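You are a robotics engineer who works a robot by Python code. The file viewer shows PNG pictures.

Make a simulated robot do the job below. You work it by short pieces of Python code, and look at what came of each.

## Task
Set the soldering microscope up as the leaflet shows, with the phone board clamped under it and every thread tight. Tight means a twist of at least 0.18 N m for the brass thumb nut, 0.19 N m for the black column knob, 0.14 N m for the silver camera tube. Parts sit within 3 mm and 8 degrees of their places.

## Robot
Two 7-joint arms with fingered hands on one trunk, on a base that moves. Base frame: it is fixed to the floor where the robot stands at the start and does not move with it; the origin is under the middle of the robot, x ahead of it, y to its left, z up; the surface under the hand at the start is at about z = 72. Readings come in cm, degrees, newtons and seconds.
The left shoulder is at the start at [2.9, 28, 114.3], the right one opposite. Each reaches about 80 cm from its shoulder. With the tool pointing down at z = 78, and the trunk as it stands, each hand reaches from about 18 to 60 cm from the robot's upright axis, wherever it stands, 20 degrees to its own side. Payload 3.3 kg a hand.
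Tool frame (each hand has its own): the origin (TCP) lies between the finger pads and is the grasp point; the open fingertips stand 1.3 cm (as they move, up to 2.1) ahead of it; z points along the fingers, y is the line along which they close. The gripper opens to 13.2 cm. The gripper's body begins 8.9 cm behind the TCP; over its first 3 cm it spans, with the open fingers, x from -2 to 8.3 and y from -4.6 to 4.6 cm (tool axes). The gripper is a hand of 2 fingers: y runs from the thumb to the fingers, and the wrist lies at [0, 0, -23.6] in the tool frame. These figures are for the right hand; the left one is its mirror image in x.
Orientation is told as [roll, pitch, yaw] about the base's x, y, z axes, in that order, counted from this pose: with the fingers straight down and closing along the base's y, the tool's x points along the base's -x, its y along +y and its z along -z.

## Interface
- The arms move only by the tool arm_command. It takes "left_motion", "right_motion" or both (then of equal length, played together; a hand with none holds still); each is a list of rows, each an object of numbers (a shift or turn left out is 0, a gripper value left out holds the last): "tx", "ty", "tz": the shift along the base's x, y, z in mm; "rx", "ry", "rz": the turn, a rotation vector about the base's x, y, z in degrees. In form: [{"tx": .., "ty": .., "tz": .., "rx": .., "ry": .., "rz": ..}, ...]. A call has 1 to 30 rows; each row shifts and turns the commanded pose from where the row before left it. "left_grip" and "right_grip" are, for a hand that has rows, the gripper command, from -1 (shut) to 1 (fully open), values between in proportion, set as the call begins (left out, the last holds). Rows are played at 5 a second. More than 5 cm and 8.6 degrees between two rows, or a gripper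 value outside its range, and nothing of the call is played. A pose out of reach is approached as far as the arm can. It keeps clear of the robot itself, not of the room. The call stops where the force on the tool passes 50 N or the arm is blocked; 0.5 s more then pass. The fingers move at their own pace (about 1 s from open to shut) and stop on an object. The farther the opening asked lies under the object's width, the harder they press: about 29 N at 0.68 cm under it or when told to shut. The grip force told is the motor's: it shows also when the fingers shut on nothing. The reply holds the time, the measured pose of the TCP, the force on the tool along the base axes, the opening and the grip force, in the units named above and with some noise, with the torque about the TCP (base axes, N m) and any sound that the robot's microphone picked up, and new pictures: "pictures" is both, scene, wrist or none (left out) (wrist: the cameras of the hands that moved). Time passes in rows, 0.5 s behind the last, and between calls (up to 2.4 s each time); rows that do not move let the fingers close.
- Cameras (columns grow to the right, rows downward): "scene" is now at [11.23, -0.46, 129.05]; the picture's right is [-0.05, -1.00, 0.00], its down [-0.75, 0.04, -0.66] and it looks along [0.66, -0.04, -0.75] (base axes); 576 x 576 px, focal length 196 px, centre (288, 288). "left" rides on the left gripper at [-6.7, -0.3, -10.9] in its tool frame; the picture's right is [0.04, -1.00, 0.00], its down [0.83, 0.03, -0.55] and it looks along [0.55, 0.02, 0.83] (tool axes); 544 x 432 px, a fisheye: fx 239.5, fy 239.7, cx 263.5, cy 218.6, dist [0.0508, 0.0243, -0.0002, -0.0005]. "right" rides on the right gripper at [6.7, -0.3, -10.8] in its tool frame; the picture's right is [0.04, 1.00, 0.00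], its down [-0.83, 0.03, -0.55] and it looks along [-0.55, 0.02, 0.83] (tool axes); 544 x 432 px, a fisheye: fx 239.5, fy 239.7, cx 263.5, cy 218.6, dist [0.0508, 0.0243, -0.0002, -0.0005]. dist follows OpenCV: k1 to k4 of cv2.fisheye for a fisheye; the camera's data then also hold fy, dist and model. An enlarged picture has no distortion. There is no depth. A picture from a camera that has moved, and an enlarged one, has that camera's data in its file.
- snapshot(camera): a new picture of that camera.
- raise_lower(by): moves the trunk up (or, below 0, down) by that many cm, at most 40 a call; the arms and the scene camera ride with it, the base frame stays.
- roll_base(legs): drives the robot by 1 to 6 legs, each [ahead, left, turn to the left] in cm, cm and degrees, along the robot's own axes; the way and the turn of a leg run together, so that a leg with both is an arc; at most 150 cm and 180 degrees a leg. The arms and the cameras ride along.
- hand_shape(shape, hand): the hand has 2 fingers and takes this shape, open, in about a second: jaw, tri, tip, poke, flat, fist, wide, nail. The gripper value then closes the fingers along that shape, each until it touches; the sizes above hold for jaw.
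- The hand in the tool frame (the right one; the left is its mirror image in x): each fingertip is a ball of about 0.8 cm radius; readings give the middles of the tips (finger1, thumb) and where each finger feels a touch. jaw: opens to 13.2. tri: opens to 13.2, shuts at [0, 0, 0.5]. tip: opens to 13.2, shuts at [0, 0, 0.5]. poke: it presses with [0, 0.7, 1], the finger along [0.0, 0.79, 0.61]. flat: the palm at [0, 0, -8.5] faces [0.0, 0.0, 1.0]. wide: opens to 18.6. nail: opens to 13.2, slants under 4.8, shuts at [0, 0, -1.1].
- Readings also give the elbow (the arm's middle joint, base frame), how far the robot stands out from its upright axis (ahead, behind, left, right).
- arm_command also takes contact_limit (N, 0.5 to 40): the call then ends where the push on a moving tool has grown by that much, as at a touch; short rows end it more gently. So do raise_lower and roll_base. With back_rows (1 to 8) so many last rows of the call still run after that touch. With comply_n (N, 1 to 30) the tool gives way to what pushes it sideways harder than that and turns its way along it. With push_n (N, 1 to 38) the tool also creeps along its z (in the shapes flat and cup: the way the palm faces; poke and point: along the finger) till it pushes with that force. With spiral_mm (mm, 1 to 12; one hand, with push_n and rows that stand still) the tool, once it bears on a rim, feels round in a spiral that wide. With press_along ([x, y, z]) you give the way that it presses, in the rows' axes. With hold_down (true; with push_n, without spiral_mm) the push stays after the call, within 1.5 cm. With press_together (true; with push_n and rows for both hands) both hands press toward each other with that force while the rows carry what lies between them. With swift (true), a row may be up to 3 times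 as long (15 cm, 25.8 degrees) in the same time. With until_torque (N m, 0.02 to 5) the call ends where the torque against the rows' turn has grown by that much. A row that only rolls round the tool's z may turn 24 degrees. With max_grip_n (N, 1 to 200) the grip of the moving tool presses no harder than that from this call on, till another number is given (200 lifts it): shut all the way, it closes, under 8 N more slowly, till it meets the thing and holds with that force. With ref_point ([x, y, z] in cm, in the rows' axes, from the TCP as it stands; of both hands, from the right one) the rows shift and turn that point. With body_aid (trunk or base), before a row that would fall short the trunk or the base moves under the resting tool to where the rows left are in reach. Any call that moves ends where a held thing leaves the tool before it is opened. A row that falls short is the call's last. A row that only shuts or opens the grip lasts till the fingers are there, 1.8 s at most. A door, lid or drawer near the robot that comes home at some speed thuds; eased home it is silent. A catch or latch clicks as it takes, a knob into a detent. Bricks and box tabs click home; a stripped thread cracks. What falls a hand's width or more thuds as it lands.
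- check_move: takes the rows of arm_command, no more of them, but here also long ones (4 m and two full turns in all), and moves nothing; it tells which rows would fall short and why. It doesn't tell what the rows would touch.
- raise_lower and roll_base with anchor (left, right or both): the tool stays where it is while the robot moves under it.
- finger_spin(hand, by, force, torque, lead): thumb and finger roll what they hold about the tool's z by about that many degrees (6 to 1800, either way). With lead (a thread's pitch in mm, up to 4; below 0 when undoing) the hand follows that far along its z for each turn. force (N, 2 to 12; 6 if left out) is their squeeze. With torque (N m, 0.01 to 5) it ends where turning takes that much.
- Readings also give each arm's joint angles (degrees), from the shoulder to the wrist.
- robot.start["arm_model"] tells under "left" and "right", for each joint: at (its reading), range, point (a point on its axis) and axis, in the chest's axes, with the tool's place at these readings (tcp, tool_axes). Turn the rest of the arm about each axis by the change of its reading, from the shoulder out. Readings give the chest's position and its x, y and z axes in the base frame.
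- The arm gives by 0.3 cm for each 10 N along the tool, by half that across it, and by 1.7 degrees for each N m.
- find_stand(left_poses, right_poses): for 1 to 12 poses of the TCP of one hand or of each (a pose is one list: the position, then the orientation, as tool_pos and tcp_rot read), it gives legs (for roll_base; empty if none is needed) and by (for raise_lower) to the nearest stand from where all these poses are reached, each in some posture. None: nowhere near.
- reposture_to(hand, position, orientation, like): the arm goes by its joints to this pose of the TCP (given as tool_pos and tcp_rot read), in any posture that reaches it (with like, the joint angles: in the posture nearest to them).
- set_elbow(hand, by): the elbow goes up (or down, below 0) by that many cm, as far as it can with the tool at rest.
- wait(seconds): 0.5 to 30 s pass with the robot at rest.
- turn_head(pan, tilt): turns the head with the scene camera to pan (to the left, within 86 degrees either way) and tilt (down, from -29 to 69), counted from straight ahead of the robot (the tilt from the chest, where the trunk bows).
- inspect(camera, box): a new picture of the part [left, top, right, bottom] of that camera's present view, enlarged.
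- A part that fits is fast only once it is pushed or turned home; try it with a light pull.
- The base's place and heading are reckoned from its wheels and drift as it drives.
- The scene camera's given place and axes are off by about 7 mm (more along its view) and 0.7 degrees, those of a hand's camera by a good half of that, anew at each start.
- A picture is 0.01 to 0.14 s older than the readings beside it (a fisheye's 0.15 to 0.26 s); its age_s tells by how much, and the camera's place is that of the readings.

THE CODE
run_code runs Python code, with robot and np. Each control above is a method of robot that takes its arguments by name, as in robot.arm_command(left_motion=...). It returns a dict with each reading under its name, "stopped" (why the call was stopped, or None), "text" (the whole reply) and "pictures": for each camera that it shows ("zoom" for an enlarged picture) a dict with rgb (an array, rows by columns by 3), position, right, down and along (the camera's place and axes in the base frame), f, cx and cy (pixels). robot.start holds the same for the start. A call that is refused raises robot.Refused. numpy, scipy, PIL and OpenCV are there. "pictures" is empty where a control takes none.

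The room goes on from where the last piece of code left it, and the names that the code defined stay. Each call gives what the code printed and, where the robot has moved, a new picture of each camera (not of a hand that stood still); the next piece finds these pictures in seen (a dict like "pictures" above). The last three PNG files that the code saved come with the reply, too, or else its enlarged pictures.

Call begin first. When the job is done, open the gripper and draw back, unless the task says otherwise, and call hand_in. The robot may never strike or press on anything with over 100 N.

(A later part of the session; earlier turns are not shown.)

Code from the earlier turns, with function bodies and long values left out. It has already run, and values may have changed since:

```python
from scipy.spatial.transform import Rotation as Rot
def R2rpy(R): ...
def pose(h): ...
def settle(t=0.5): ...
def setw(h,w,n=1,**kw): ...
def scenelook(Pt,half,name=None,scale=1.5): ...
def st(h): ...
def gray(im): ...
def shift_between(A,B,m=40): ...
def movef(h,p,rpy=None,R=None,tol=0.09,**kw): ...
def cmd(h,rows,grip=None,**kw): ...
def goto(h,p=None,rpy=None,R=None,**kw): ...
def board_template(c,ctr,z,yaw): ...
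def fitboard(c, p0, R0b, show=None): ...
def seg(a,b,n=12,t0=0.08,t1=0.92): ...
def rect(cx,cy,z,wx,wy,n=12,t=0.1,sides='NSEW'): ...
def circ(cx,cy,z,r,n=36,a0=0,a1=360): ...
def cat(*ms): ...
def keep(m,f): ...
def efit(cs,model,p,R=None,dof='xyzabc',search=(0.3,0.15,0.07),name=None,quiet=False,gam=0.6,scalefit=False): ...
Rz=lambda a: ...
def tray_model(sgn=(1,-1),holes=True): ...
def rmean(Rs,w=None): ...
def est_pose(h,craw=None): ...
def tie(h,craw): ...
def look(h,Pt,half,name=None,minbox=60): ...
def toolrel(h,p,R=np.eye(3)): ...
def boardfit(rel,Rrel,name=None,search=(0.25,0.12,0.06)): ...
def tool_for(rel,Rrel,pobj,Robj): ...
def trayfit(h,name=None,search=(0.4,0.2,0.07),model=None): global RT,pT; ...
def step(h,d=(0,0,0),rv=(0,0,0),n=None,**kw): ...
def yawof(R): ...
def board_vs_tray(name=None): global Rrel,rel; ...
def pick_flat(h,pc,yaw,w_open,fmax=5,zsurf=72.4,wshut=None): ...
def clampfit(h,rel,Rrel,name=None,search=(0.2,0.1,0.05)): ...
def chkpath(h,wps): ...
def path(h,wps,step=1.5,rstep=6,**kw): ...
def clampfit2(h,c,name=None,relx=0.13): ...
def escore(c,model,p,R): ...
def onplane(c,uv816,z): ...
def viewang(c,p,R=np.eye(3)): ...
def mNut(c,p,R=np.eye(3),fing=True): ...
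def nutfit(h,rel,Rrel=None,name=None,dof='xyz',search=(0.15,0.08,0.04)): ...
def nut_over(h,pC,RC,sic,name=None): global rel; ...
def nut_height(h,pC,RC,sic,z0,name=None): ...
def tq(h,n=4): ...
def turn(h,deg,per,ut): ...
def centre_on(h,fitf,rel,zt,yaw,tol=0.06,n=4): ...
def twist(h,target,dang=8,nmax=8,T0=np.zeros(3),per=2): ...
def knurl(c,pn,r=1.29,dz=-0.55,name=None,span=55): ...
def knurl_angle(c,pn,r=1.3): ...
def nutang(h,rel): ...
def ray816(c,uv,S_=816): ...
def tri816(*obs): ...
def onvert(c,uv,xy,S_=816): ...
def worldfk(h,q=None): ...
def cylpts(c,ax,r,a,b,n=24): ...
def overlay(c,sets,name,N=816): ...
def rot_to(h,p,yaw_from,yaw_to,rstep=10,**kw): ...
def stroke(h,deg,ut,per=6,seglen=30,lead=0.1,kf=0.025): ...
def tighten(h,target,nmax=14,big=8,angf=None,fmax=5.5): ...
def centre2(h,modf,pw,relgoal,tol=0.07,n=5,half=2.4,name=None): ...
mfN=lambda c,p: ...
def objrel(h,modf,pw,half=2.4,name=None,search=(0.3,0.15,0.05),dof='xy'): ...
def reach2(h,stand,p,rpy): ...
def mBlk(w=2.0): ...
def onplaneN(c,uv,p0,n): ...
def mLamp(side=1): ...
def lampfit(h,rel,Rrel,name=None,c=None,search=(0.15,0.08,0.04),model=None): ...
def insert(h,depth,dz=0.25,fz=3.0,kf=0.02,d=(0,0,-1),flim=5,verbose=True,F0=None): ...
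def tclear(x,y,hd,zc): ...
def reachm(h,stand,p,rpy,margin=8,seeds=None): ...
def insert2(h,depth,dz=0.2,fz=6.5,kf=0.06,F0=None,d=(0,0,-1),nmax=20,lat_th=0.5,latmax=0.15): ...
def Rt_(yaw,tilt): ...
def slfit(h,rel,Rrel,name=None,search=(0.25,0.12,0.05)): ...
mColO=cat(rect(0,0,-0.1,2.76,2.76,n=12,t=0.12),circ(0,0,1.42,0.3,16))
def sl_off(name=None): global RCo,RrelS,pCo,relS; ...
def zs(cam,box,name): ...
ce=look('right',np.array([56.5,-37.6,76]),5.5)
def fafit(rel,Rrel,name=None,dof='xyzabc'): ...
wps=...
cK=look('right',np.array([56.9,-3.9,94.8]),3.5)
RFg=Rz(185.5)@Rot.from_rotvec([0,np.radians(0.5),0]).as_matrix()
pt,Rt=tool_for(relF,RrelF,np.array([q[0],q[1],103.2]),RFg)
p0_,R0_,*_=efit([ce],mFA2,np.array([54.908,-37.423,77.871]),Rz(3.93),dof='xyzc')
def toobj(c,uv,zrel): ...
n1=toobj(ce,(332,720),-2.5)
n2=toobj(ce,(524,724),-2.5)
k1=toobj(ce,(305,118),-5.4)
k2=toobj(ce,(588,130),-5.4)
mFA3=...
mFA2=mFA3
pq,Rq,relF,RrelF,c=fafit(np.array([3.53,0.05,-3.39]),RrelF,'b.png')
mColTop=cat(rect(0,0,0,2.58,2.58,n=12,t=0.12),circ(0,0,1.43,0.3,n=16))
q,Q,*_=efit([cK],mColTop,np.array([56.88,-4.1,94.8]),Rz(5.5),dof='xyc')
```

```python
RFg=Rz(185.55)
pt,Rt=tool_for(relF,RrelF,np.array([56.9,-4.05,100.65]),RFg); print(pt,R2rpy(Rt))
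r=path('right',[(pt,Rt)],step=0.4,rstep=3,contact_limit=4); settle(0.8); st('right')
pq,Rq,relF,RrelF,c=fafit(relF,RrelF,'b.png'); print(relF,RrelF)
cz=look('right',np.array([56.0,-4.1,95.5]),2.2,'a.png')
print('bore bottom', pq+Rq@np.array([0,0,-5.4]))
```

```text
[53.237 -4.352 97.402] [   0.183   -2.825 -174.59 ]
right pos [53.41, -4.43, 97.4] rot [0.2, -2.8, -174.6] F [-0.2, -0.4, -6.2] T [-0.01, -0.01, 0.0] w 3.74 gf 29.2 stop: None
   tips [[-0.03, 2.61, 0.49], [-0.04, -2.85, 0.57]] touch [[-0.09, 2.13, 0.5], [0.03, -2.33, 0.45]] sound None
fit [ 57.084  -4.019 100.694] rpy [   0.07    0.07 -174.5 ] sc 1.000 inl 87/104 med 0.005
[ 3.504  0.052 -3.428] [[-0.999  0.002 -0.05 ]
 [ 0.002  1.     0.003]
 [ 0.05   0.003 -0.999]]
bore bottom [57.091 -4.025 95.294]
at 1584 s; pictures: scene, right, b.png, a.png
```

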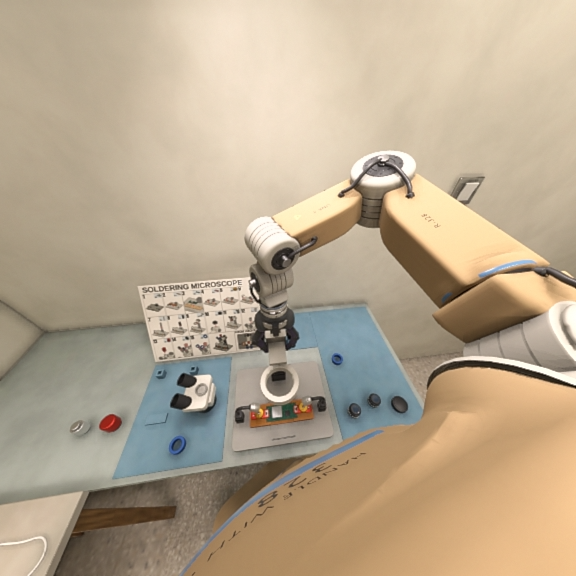

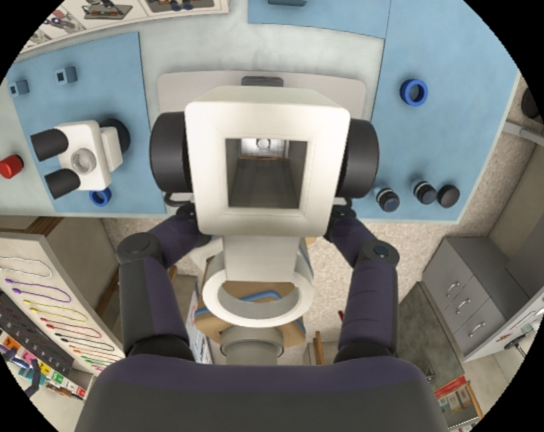

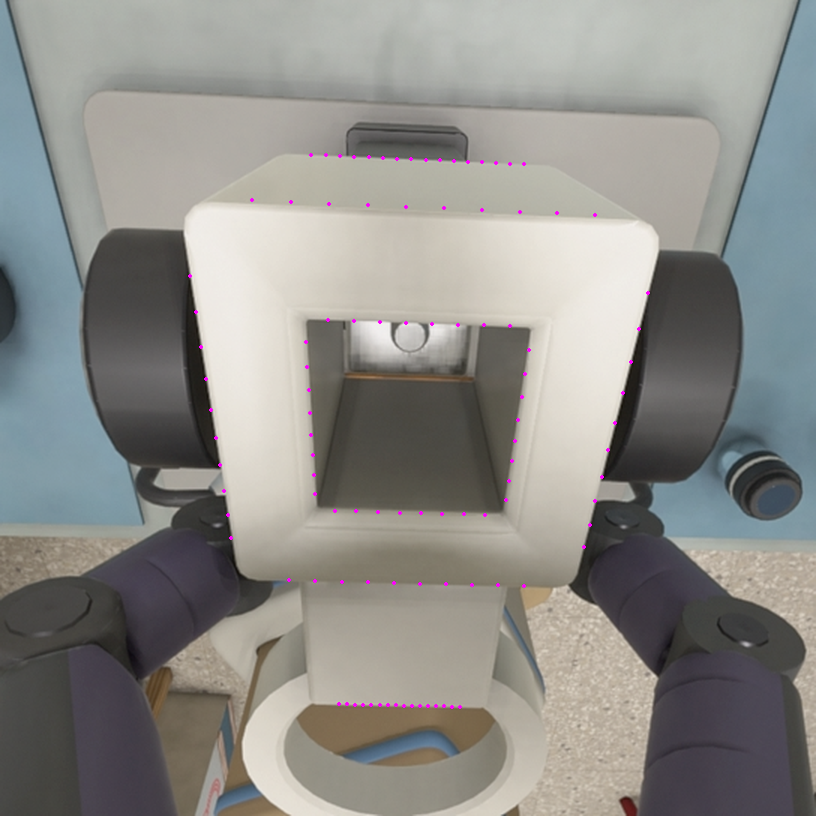

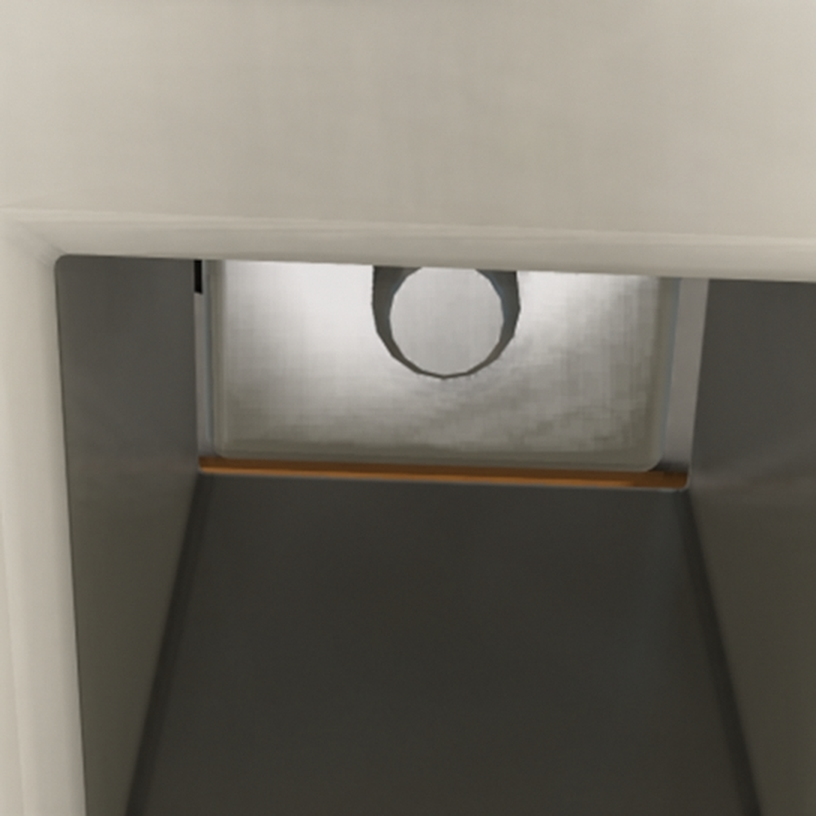

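```python
E=Rz(5.5)
for nm,uv,z in [('col front',(435,467),94.72),('bore front',(445,483),95.45),('col L',(213,400),94.72),('bore L',(198,400),95.45),('col R',(668,400),94.72),('bore R',(697,400),95.45),('stud',(447,322),96.25)]:
    print(nm,E.T@(onplane(cz,uv,z)-np.array([56.9,-4.05,0])))
T0,F0=tq('right',6); print(T0,F0)
```

```text
col front [-1.383  0.02  94.72 ]
bore front [-1.19  -0.026 95.45 ]
col L [-1.016  1.352 94.72 ]
bore L [-0.752  1.38  95.45 ]
col R [-0.921 -1.349 94.72 ]
bore R [-0.653 -1.425 95.45 ]
stud [-0.     0.017 96.25 ]
[-0.012 -0.023  0.003] [ 0.317  0.017 -5.9  ]
at 1587 s; pictures: scene
```

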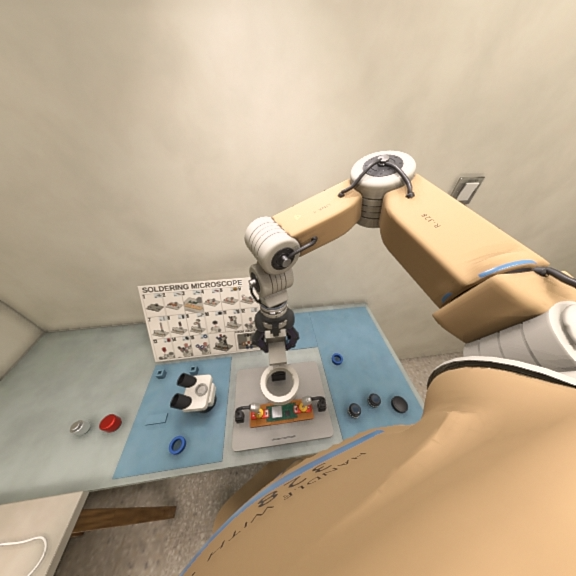

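```python
r=cmd('right',[{'tx':-2.1,'ty':0.0},{},{}]); print(pose('right')[0])
cz=look('right',np.array([56.0,-4.1,95.5]),2.2,'a.png')
insert2('right',1.6,dz=0.2,fz=4,F0=F0,nmax=12); st('right')
pq,Rq,relF,RrelF,c=fafit(relF,RrelF,'b.png'); print(relF,RrelF)
```

```text
[53.22 -4.26 97.5 ]
  s 0.00 ax -0.5 lat [-0.1  0.9  0. ] p [53.23 -4.28 97.5 ]
  s 0.34 ax -0.1 lat [-0.3 -0.7  0. ] p [53.13 -4.42 97.16]
  s 0.45 ax -0.1 lat [-0.5  0.2  0. ] p [53.18 -4.36 97.05]
  s 0.69 ax -0.4 lat [ 0.1 -0.5  0. ] p [53.02 -4.27 96.81]
  s 0.96 ax 0.5 lat [-0.3 -0.4  0. ] p [53.01 -4.32 96.54]
  s 1.13 ax -0.3 lat [-0.6  0.4  0. ] p [53.13 -4.28 96.37]
  s 1.24 ax -0.0 lat [0.3 0.4 0. ] p [53.03 -4.33 96.26]
  s 1.43 ax -0.0 lat [0.2 0.1 0. ] p [52.98 -4.34 96.07]
  s 1.77 ax 0.2 lat [ 0.8 -0.3  0. ] p [52.93 -4.42 95.73]
right pos [52.93, -4.42, 95.73] rot [0.3, -2.8, -174.7] F [0.8, -0.3, -5.3] T [0.02, -0.04, 0.0] w 3.74 gf 29.3 stop: None
   tips [[-0.03, 2.61, 0.49], [-0.04, -2.85, 0.57]] touch [[0.07, 2.03, 0.51], [-0.07, -2.27, 0.47]] sound None
fit [56.65  -4.003 99.095] rpy [   0.2     0.96 -174.55] sc 1.000 inl 87/104 med 0.007
[ 3.447  0.047 -3.485] [[-0.998  0.002 -0.066]
 [ 0.002  1.     0.001]
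 [ 0.066  0.001 -0.998]]
at 1602 s; pictures: scene, right, a.png, b.png
```

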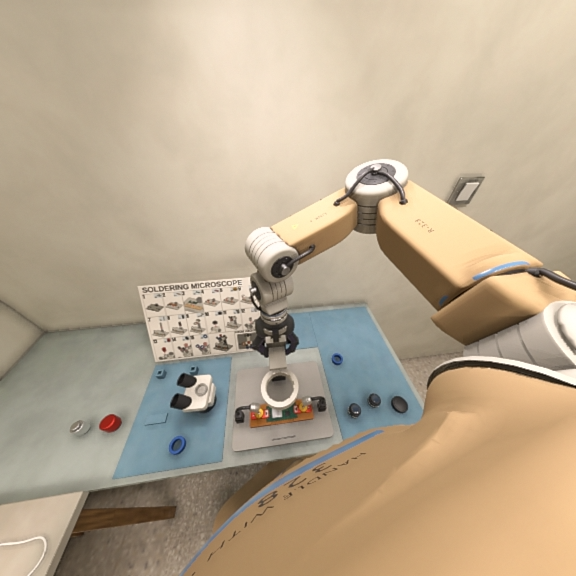

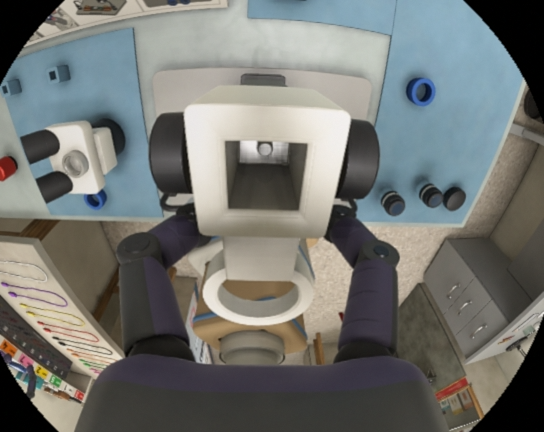

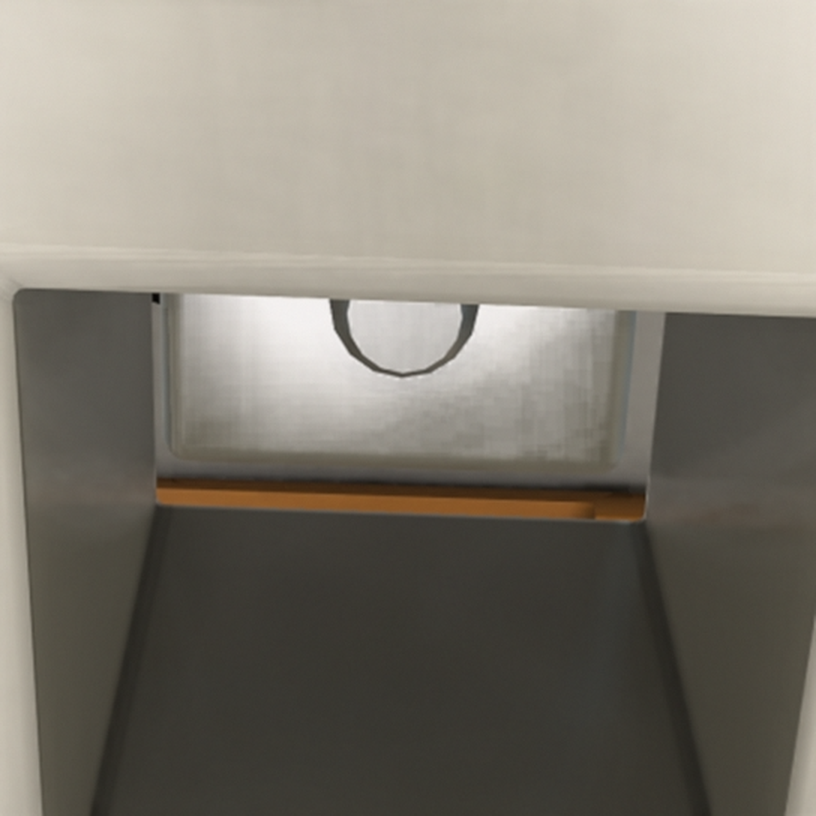

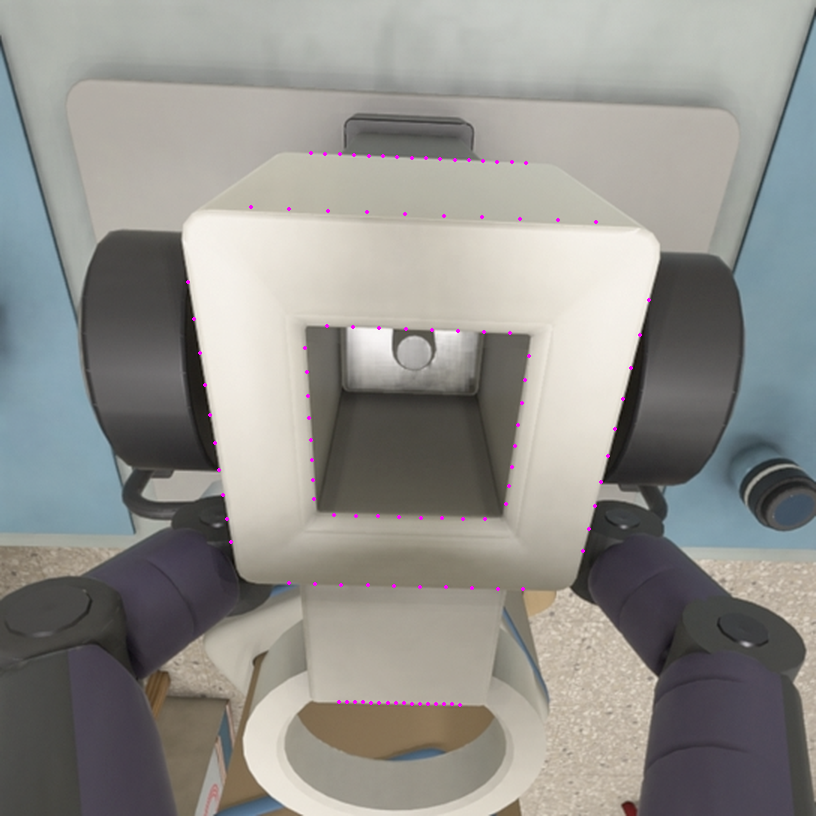

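```python
r=cmd('right',[{'tx':1.8,'ty':0.3},{},{}]); print(pose('right')[0])
insert2('right',5.2,dz=0.3,fz=5,F0=F0,nmax=24); st('right')
pq,Rq,relF,RrelF,c=fafit(relF,RrelF,'b.png'); print(relF,RrelF)
scenelook(np.array([52,-4.5,90]),11,'c.png')
```

```text
[53.18 -4.26 95.85]
  s 0.00 ax 0.0 lat [-0.3 -0.3  0. ] p [53.19 -4.26 95.85]
  s 0.21 ax -0.2 lat [-0.9 -0.6  0. ] p [53.21 -4.26 95.64]
  s 0.77 ax -0.0 lat [-0.4  0.1  0. ] p [53.18 -4.37 95.08]
  s 0.88 ax 0.9 lat [-0.3  0.   0. ] p [53.15 -4.3  94.97]
  s 0.99 ax 5.1 lat [-0.5  0.3  0. ] p [53.11 -4.34 94.86]
right pos [53.11, -4.34, 94.86] rot [0.3, -2.8, -174.7] F [-0.2, 0.2, -0.4] T [0.03, -0.03, 0.0] w 3.75 gf 29.4 stop: None
   tips [[-0.03, 2.61, 0.49], [-0.04, -2.85, 0.57]] touch [[-0.03, 2.09, 0.46], [-0.02, -2.28, 0.5]] sound None
fit [56.758 -3.954 98.094] rpy [   0.16    1.34 -174.52] sc 1.000 inl 84/104 med 0.007
[ 3.412  0.033 -3.539] [[-0.997  0.002 -0.073]
 [ 0.002  1.     0.002]
 [ 0.073  0.001 -0.997]]
at 1611 s; pictures: scene, right, b.png, c.png
```

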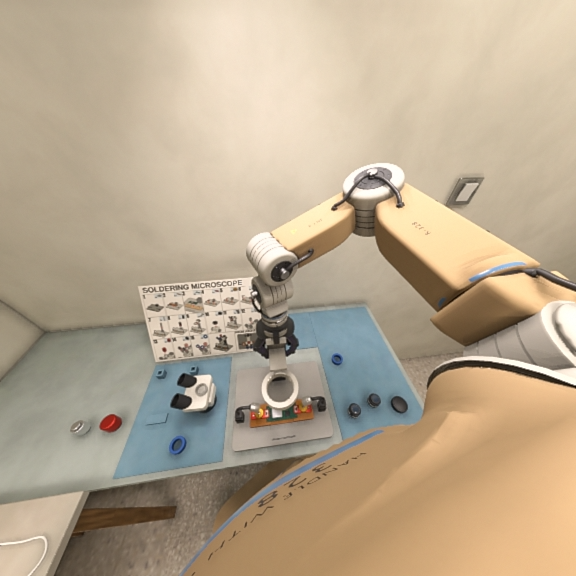

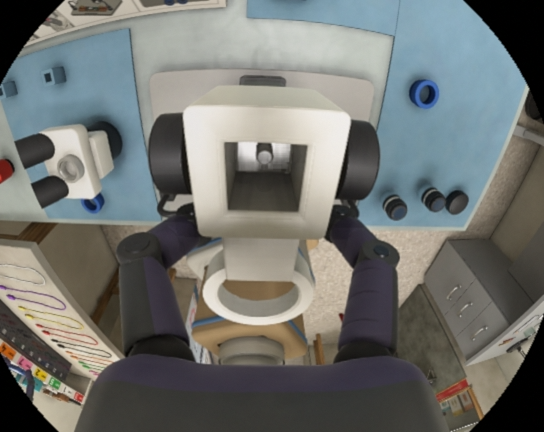

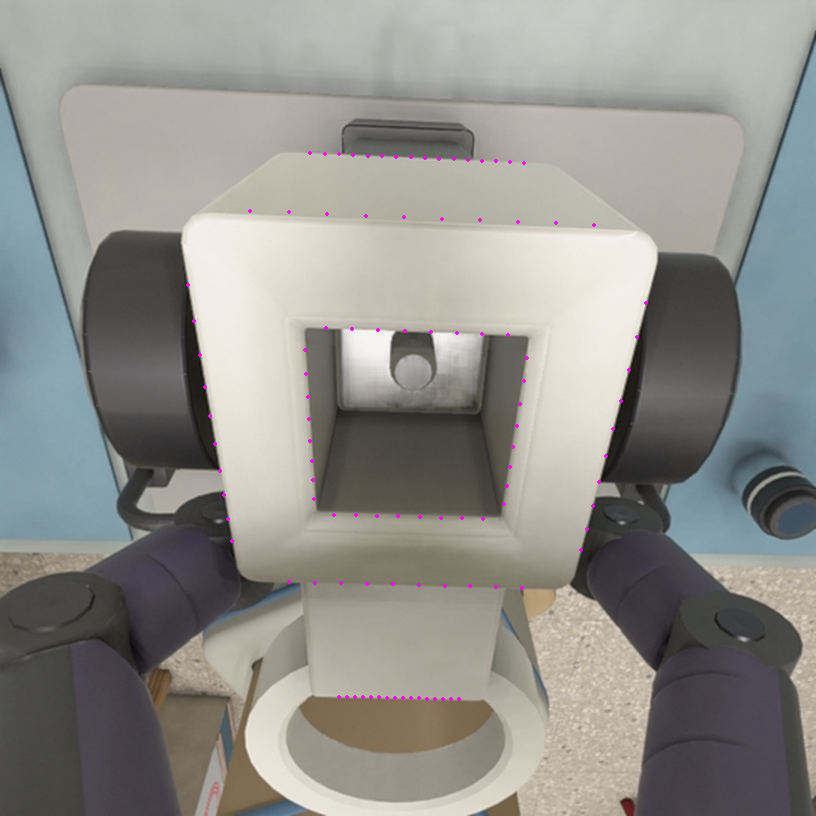

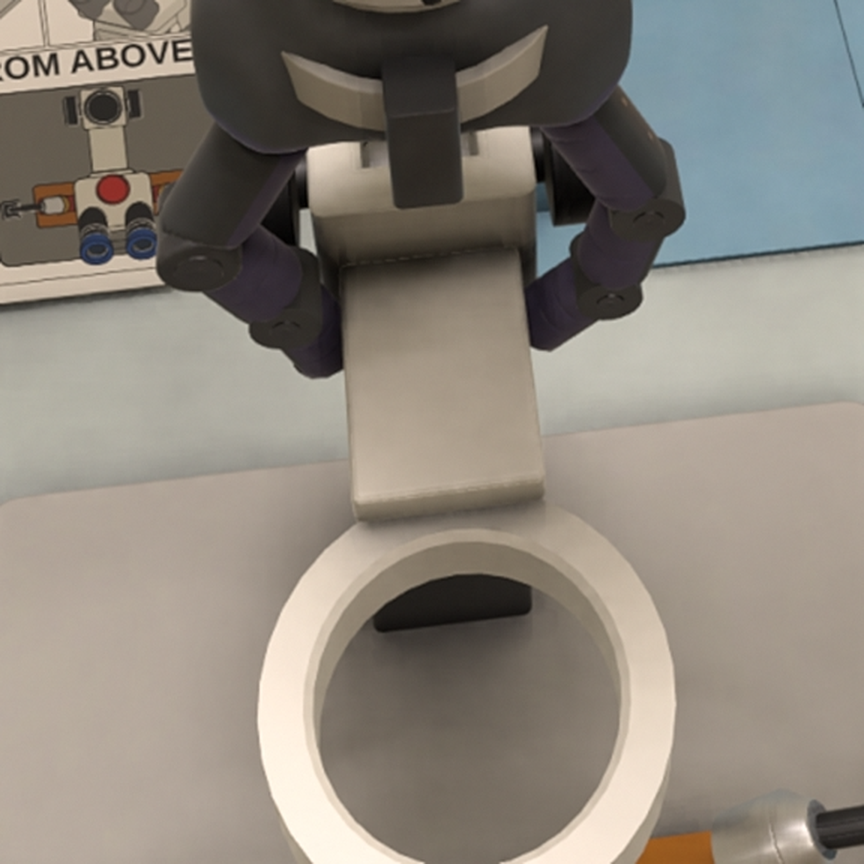

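```python
r=cmd('right',[{'tz':2.0},{'tz':1.5},{}]); print(tq('right',2))
p,R=pose('right')
ax=Rz(185.5)@np.array([0,-1,0])   # negative pitch in object frame = ring up
r=cmd('right',[{'rx':ax[0]*1.0,'ry':ax[1]*1.0}]*3+[{}]); print(tq('right',3))
pq,Rq,relF,RrelF,c=fafit(relF,RrelF); 
insert2('right',4.4,dz=0.25,fz=4,F0=F0,nmax=24); st('right')
pq,Rq,relF,RrelF,c=fafit(relF,RrelF,'b.png'); print(relF,RrelF)
```

```text
(array([ 0.015, -0.025,  0.   ]), array([-0.05,  0.45, -6.3 ]))
(array([ 0.033, -0.037,  0.027]), array([ 0.767,  0.567, -6.5  ]))
fit [56.934 -4.004 98.15 ] rpy [  -0.07   -0.98 -174.34] sc 1.000 inl 84/104 med 0.009
  s 0.00 ax -0.7 lat [0.5 1.6 0. ] p [53.2  -4.43 94.9 ]
  s 0.01 ax 0.2 lat [-0.2  0.3  0. ] p [53.14 -4.37 94.89]
  s 0.35 ax -0.0 lat [ 0.2 -0.3  0. ] p [53.12 -4.2  94.55]
  s 0.67 ax -0.3 lat [-0.3  0.2  0. ] p [53.29 -4.25 94.23]
  s 0.79 ax -0.2 lat [-0.9 -0.1  0. ] p [53.21 -4.18 94.11]
  s 0.99 ax -0.2 lat [-0.9 -0.3  0. ] p [53.22 -4.37 93.91]
  s 1.41 ax -0.0 lat [-0.8 -0.5  0. ] p [53.2  -4.29 93.49]
  s 1.47 ax -0.1 lat [-0.5 -0.6  0. ] p [53.11 -4.24 93.43]
  s 1.78 ax -0.1 lat [ 0.5 -0.5  0. ] p [53.05 -4.18 93.12]
  s 2.06 ax 0.3 lat [1.7 0.9 0. ] p [52.96 -4.38 92.84]
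  s 2.33 ax 0.4 lat [-0.7  0.1  0. ] p [53.08 -4.42 92.57]
  s 2.48 ax -0.5 lat [-0.1  0.3  0. ] p [53.22 -4.34 92.42]
  s 2.74 ax -0.2 lat [ 0.7 -0.3  0. ] p [53.09 -4.44 92.16]
  s 3.02 ax -0.8 lat [-0.2 -0.1  0. ] p [53.04 -4.27 91.88]
  s 3.29 ax 0.1 lat [-0.4 -0.5  0. ] p [53.09 -4.37 91.61]
  s 3.48 ax 2.5 lat [-0.8  1.7  0. ] p [53.1  -4.36 91.42]
  s 3.51 ax 8.6 lat [ 0.3 -1.5  0. ] p [53.05 -4.28 91.39]
  s 3.49 ax 6.4 lat [-1.1  1.3  0. ] p [53.09 -4.37 91.41]
  s 3.50 ax 6.1 lat [ 1.  -0.9  0. ] p [53.04 -4.3  91.4 ]
  s 3.46 ax 6.2 lat [-1.2  1.7  0. ] p [53.13 -4.36 91.44]
  s 3.53 ax 6.2 lat [ 1.2 -1.   0. ] p [53.13 -4.26 91.37]
  s 3.53 ax 6.5 lat [-0.8  0.9  0. ] p [53.16 -4.3  91.37]
  s 3.54 ax 6.9 lat [ 0.5 -0.5  0. ] p [53.13 -4.27 91.36]
right pos [53.13, -4.27, 91.36] rot [0.2, -6.0, -174.6] F [0.3, -0.4, 1.1] T [-0.01, -0.03, 0.03] w 3.79 gf 29.1 stop: None
   tips [[-0.03, 2.61, 0.49], [0.03, -2.7, 0.43]] touch [[-0.02, 2.19, 0.52], [0.01, -2.25, 0.43]] sound None
fit [56.711 -3.961 94.7  ] rpy [   0.05    0.97 -174.49] sc 1.000 inl 78/104 med 0.007
[ 3.236  0.105 -3.687] [[-0.993  0.002 -0.119]
 [ 0.001  1.     0.003]
 [ 0.119  0.003 -0.993]]
at 1656 s; pictures: scene, right, b.png
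```

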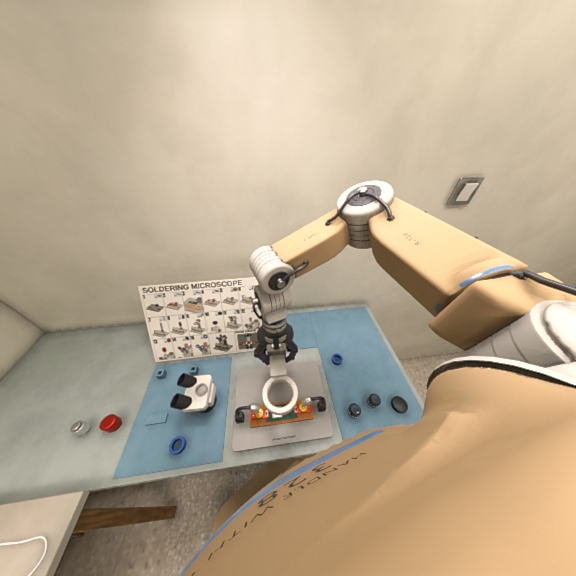

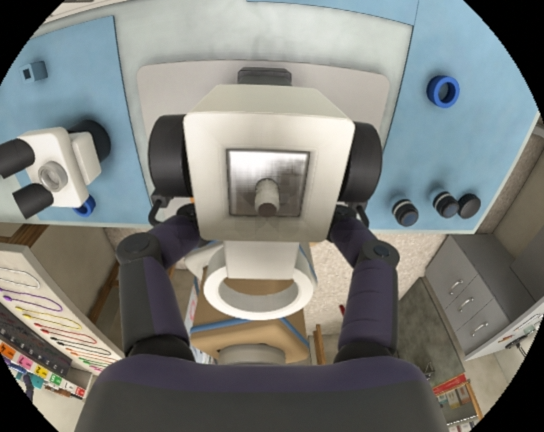

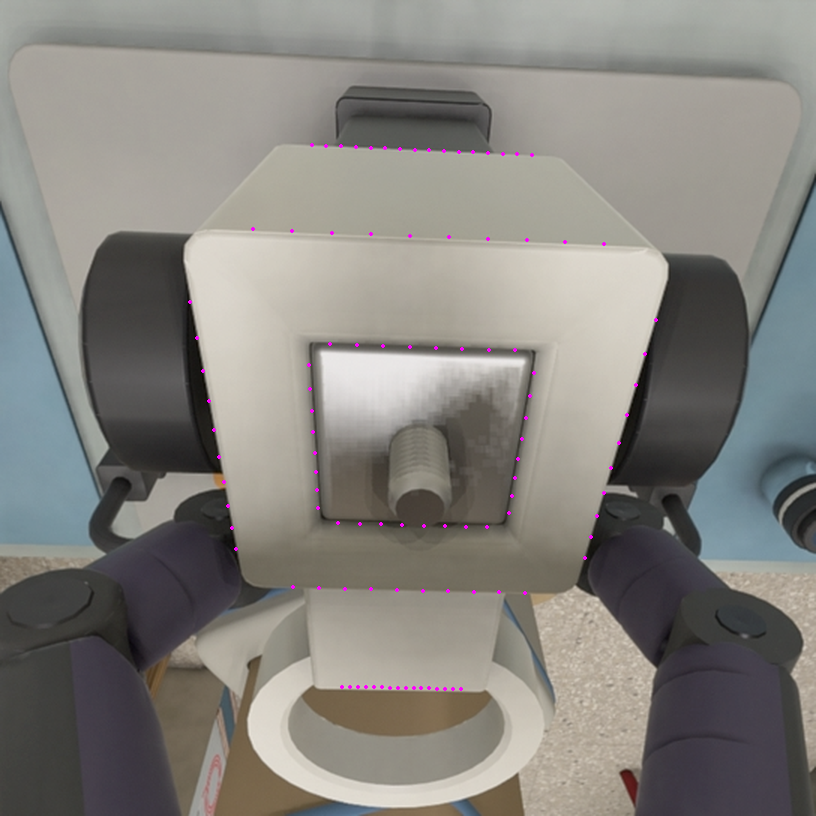

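```python
r=setw('right',6.8,n=3); st('right')
p,R=pose('right')
r=path('right',[(p+np.array([-0.8,0,3]),R),(p+np.array([-1.5,0,10]),Rt_(185.5,0))],step=1.0,contact_limit=5); settle(0.6); st('right')
c=look('right',np.array([52,-4.4,92]),9,'a.png')
scenelook(np.array([52,-4.5,90]),13,'c.png')
```

```text
right pos [53.15, -4.27, 91.42] rot [0.2, -6.0, -174.6] F [-0.4, -0.3, 0.2] T [-0.04, 0.04, 0.03] w 6.81 gf 0.0 stop: None
   tips [[-0.01, 4.21, 0.58], [0.02, -4.34, 0.5]] touch None sound None
right pos [51.67, -4.33, 101.33] rot [0.2, 0.0, -174.7] F [-0.4, 0.5, -0.1] T [-0.02, 0.0, -0.01] w 6.81 gf 0.1 stop: None
   tips [[-0.01, 4.21, 0.58], [0.02, -4.34, 0.5]] touch None sound None
at 1663 s; pictures: scene, right, a.png, c.png
```

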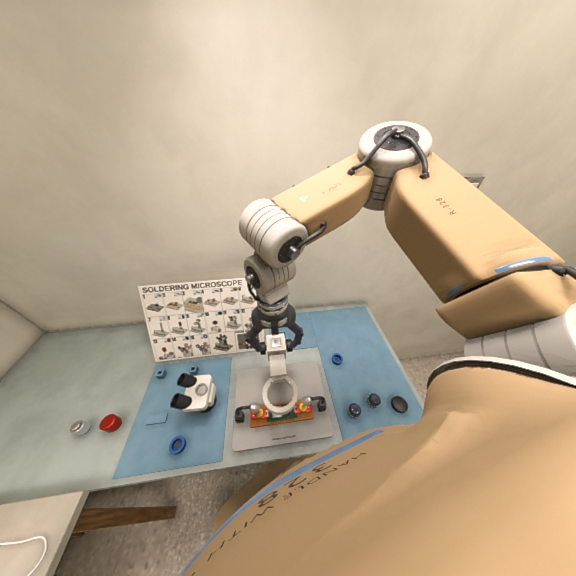

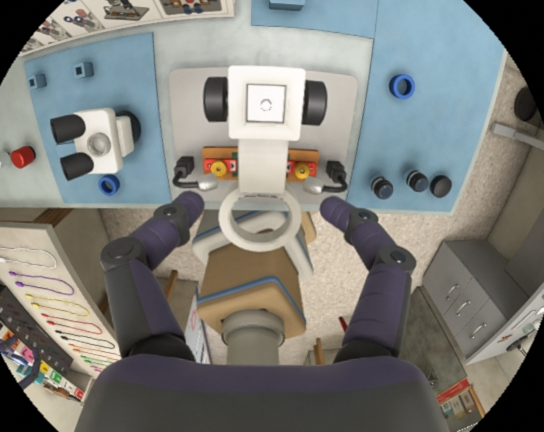

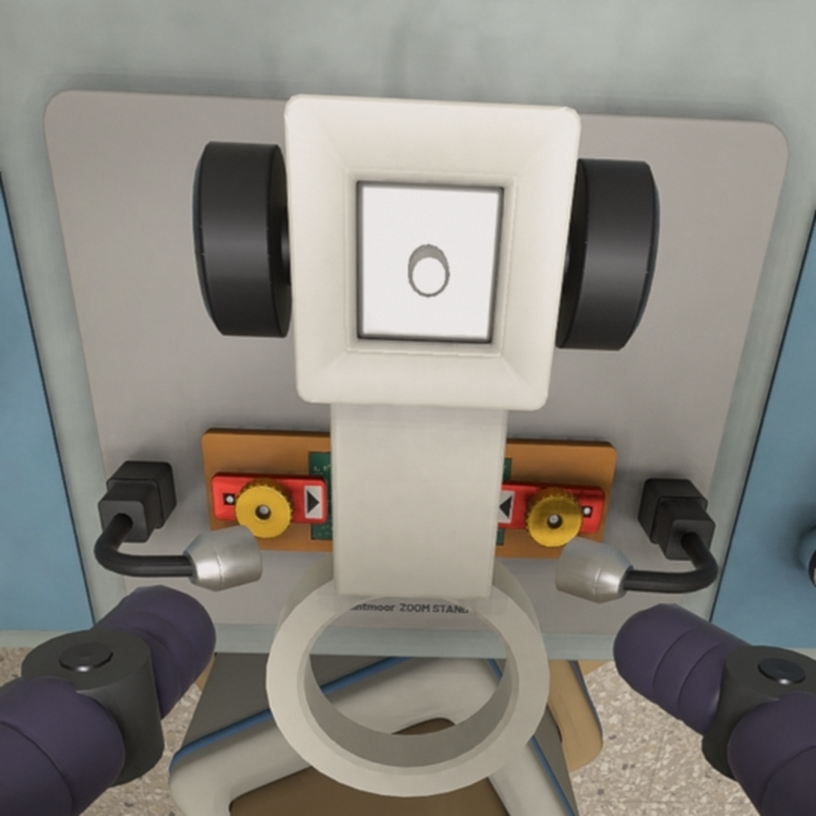

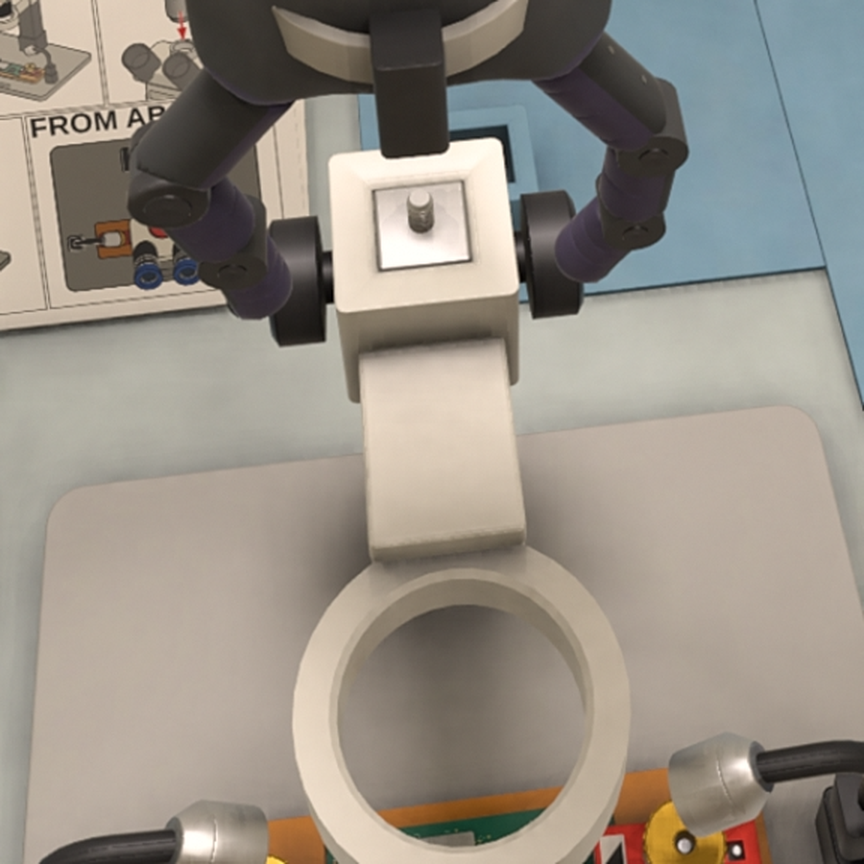

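```python
cS=look('right',np.array([56.7,-4,95]),3.4)
mBlkTop=cat(rect(0,0,0,5.44,5.44,n=10,t=0.15),rect(0,0,-0.1,2.84,2.84,n=8,t=0.1))
pBk,RBk,*_=efit([cS],mBlkTop,np.array([56.7,-3.96,94.7]),Rz(5.5),dof='xyzc',name='a.png')
q,Q,*_=efit([cS],circ(0,0,0,0.3,n=24),np.array([56.68,-3.96,96.22]),Rz(5.5),dof='xy',name='b.png')
mRing=cat(circ(0,0,0,4.5,n=40,a0=50,a1=310))
qR,QR,*_=efit([c],mRing,np.array([44.3,-5.2,91.2]),Rz(5.5),dof='xyz',name='c.png')
wps=[(np.array([56,-15,100]),Rt_(150,0)),(np.array([55,-30,90]),Rt_(96,0)),(np.array([47,-42,83]),Rt_(96,0))]
print(chkpath('right',wps))
for y_ in [6,50,96,140,186]: print(y_,reachm('right',(14.2,-8.04,34,128),np.array([45.8,-43.6,74]),Rt_(y_,0)),reachm('right',(14.2,-8.04,34,128),np.array([56.7,-4,96]),Rt_(y_,0)))
```

```text
fit [56.752 -3.939 94.636] rpy [0.   0.   5.47] sc 1.000 inl 67/72 med 0.011
fit [56.774 -3.934 96.22 ] rpy [0.  0.  5.5] sc 1.000 inl 24/24 med 0.004
fit [44.358 -5.113 91.109] rpy [0.  0.  5.5] sc 1.000 inl 35/40 med 0.006
(7, 'every row is in reach\nright fingertips at the last pose, as now bent (base frame): [[42.8, -42.3, 82.6], [51.2, -41.4, 82.6]]')
6 ([53, 82, -139, 112, -5, -26, 36], 0.0) ([98, 26, -106, 104, -76, 4, 105], 0.0)
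50 ([53, 82, -139, 112, -5, -26, -8], 0.0) ([101, 25, -111, 104, -72, 6, 62], 0.0)
96 ([53, 82, -139, 112, -5, -26, -54], 0.0) ([105, 24, -117, 105, -66, 8, 18], 0.0)
140 ([53, 82, -139, 112, -5, -26, -98], 0.0) ([110, 21, -125, 106, -59, 10, -24], 0.0)
186 ([53, 82, -139, 112, -5, -26, -144], 0.0) ([114, 18, -132, 107, -52, 13, -68], 0.0)
at 1663 s; pictures: scene, a.png, b.png, c.png
```

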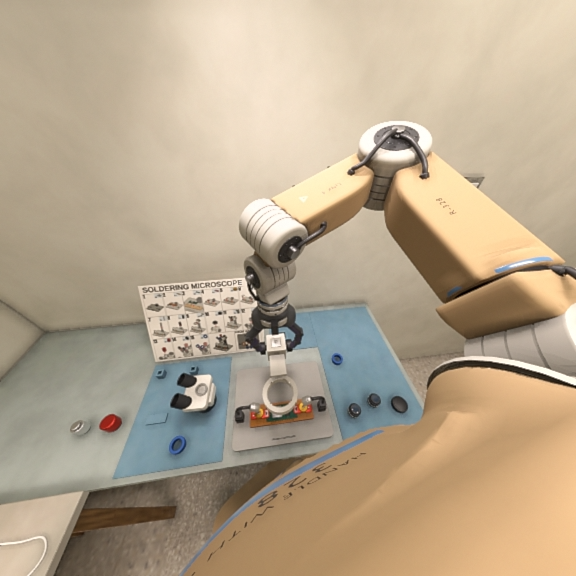

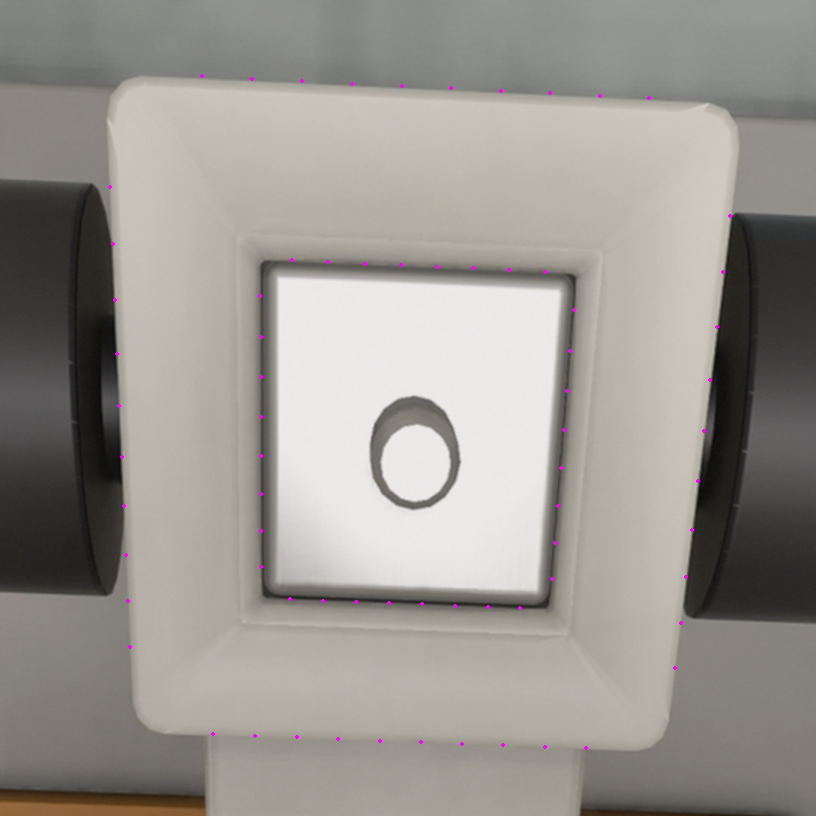

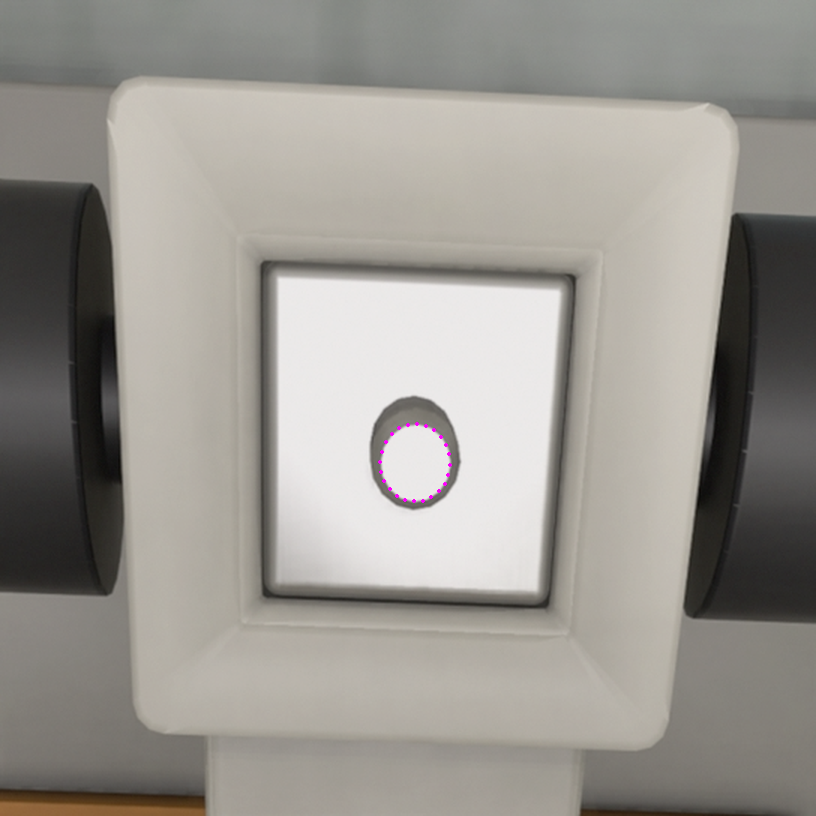

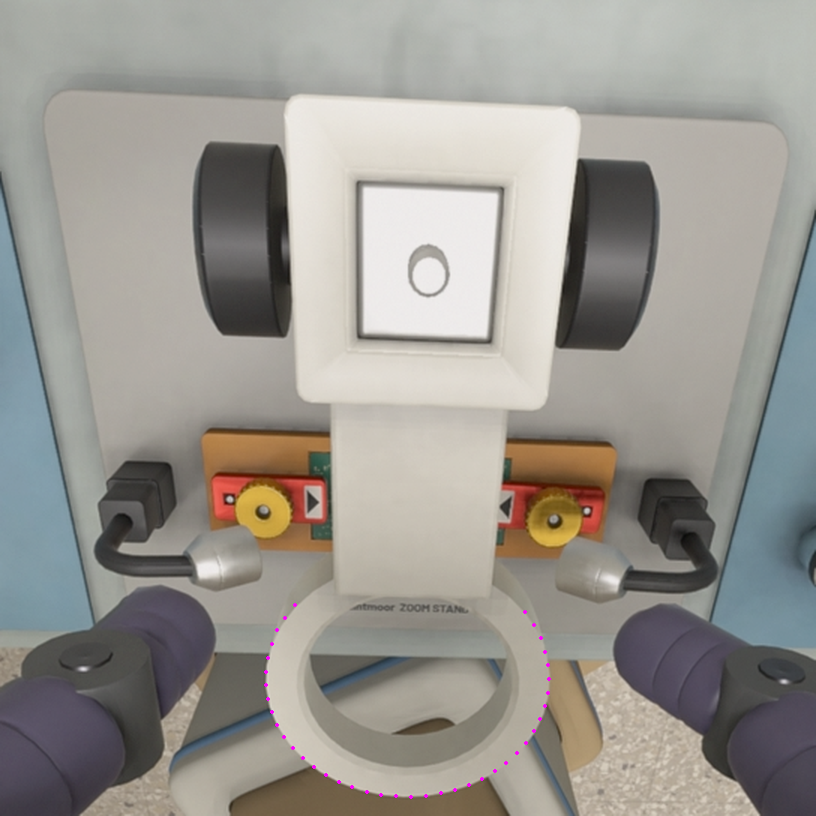

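```python
pStud=np.array([56.77,-3.93,96.22]); pRing=np.array([44.36,-5.11,91.1])
wps=[(np.array([56,-15,101]),Rt_(150,0)),(np.array([55,-30,90]),Rt_(96,0)),(np.array([46.5,-42,82]),Rt_(96,0))]
r=path('right',wps,step=2.0,rstep=8); settle(0.6); st('right')
ca=look('right',np.array([45.8,-43.6,73.5]),4,'a.png')
scenelook(np.array([45.8,-43.6,73.5]),5,'c.png')
```

```text
right pos [46.61, -41.82, 82.07] rot [0.1, -0.1, 96.2] F [0.2, 0.3, 0.9] T [-0.04, -0.02, -0.01] w 6.81 gf 0.1 stop: None
   tips [[-0.01, 4.21, 0.58], [0.02, -4.34, 0.5]] touch None sound None
at 1670 s; pictures: scene, right, a.png, c.png
```

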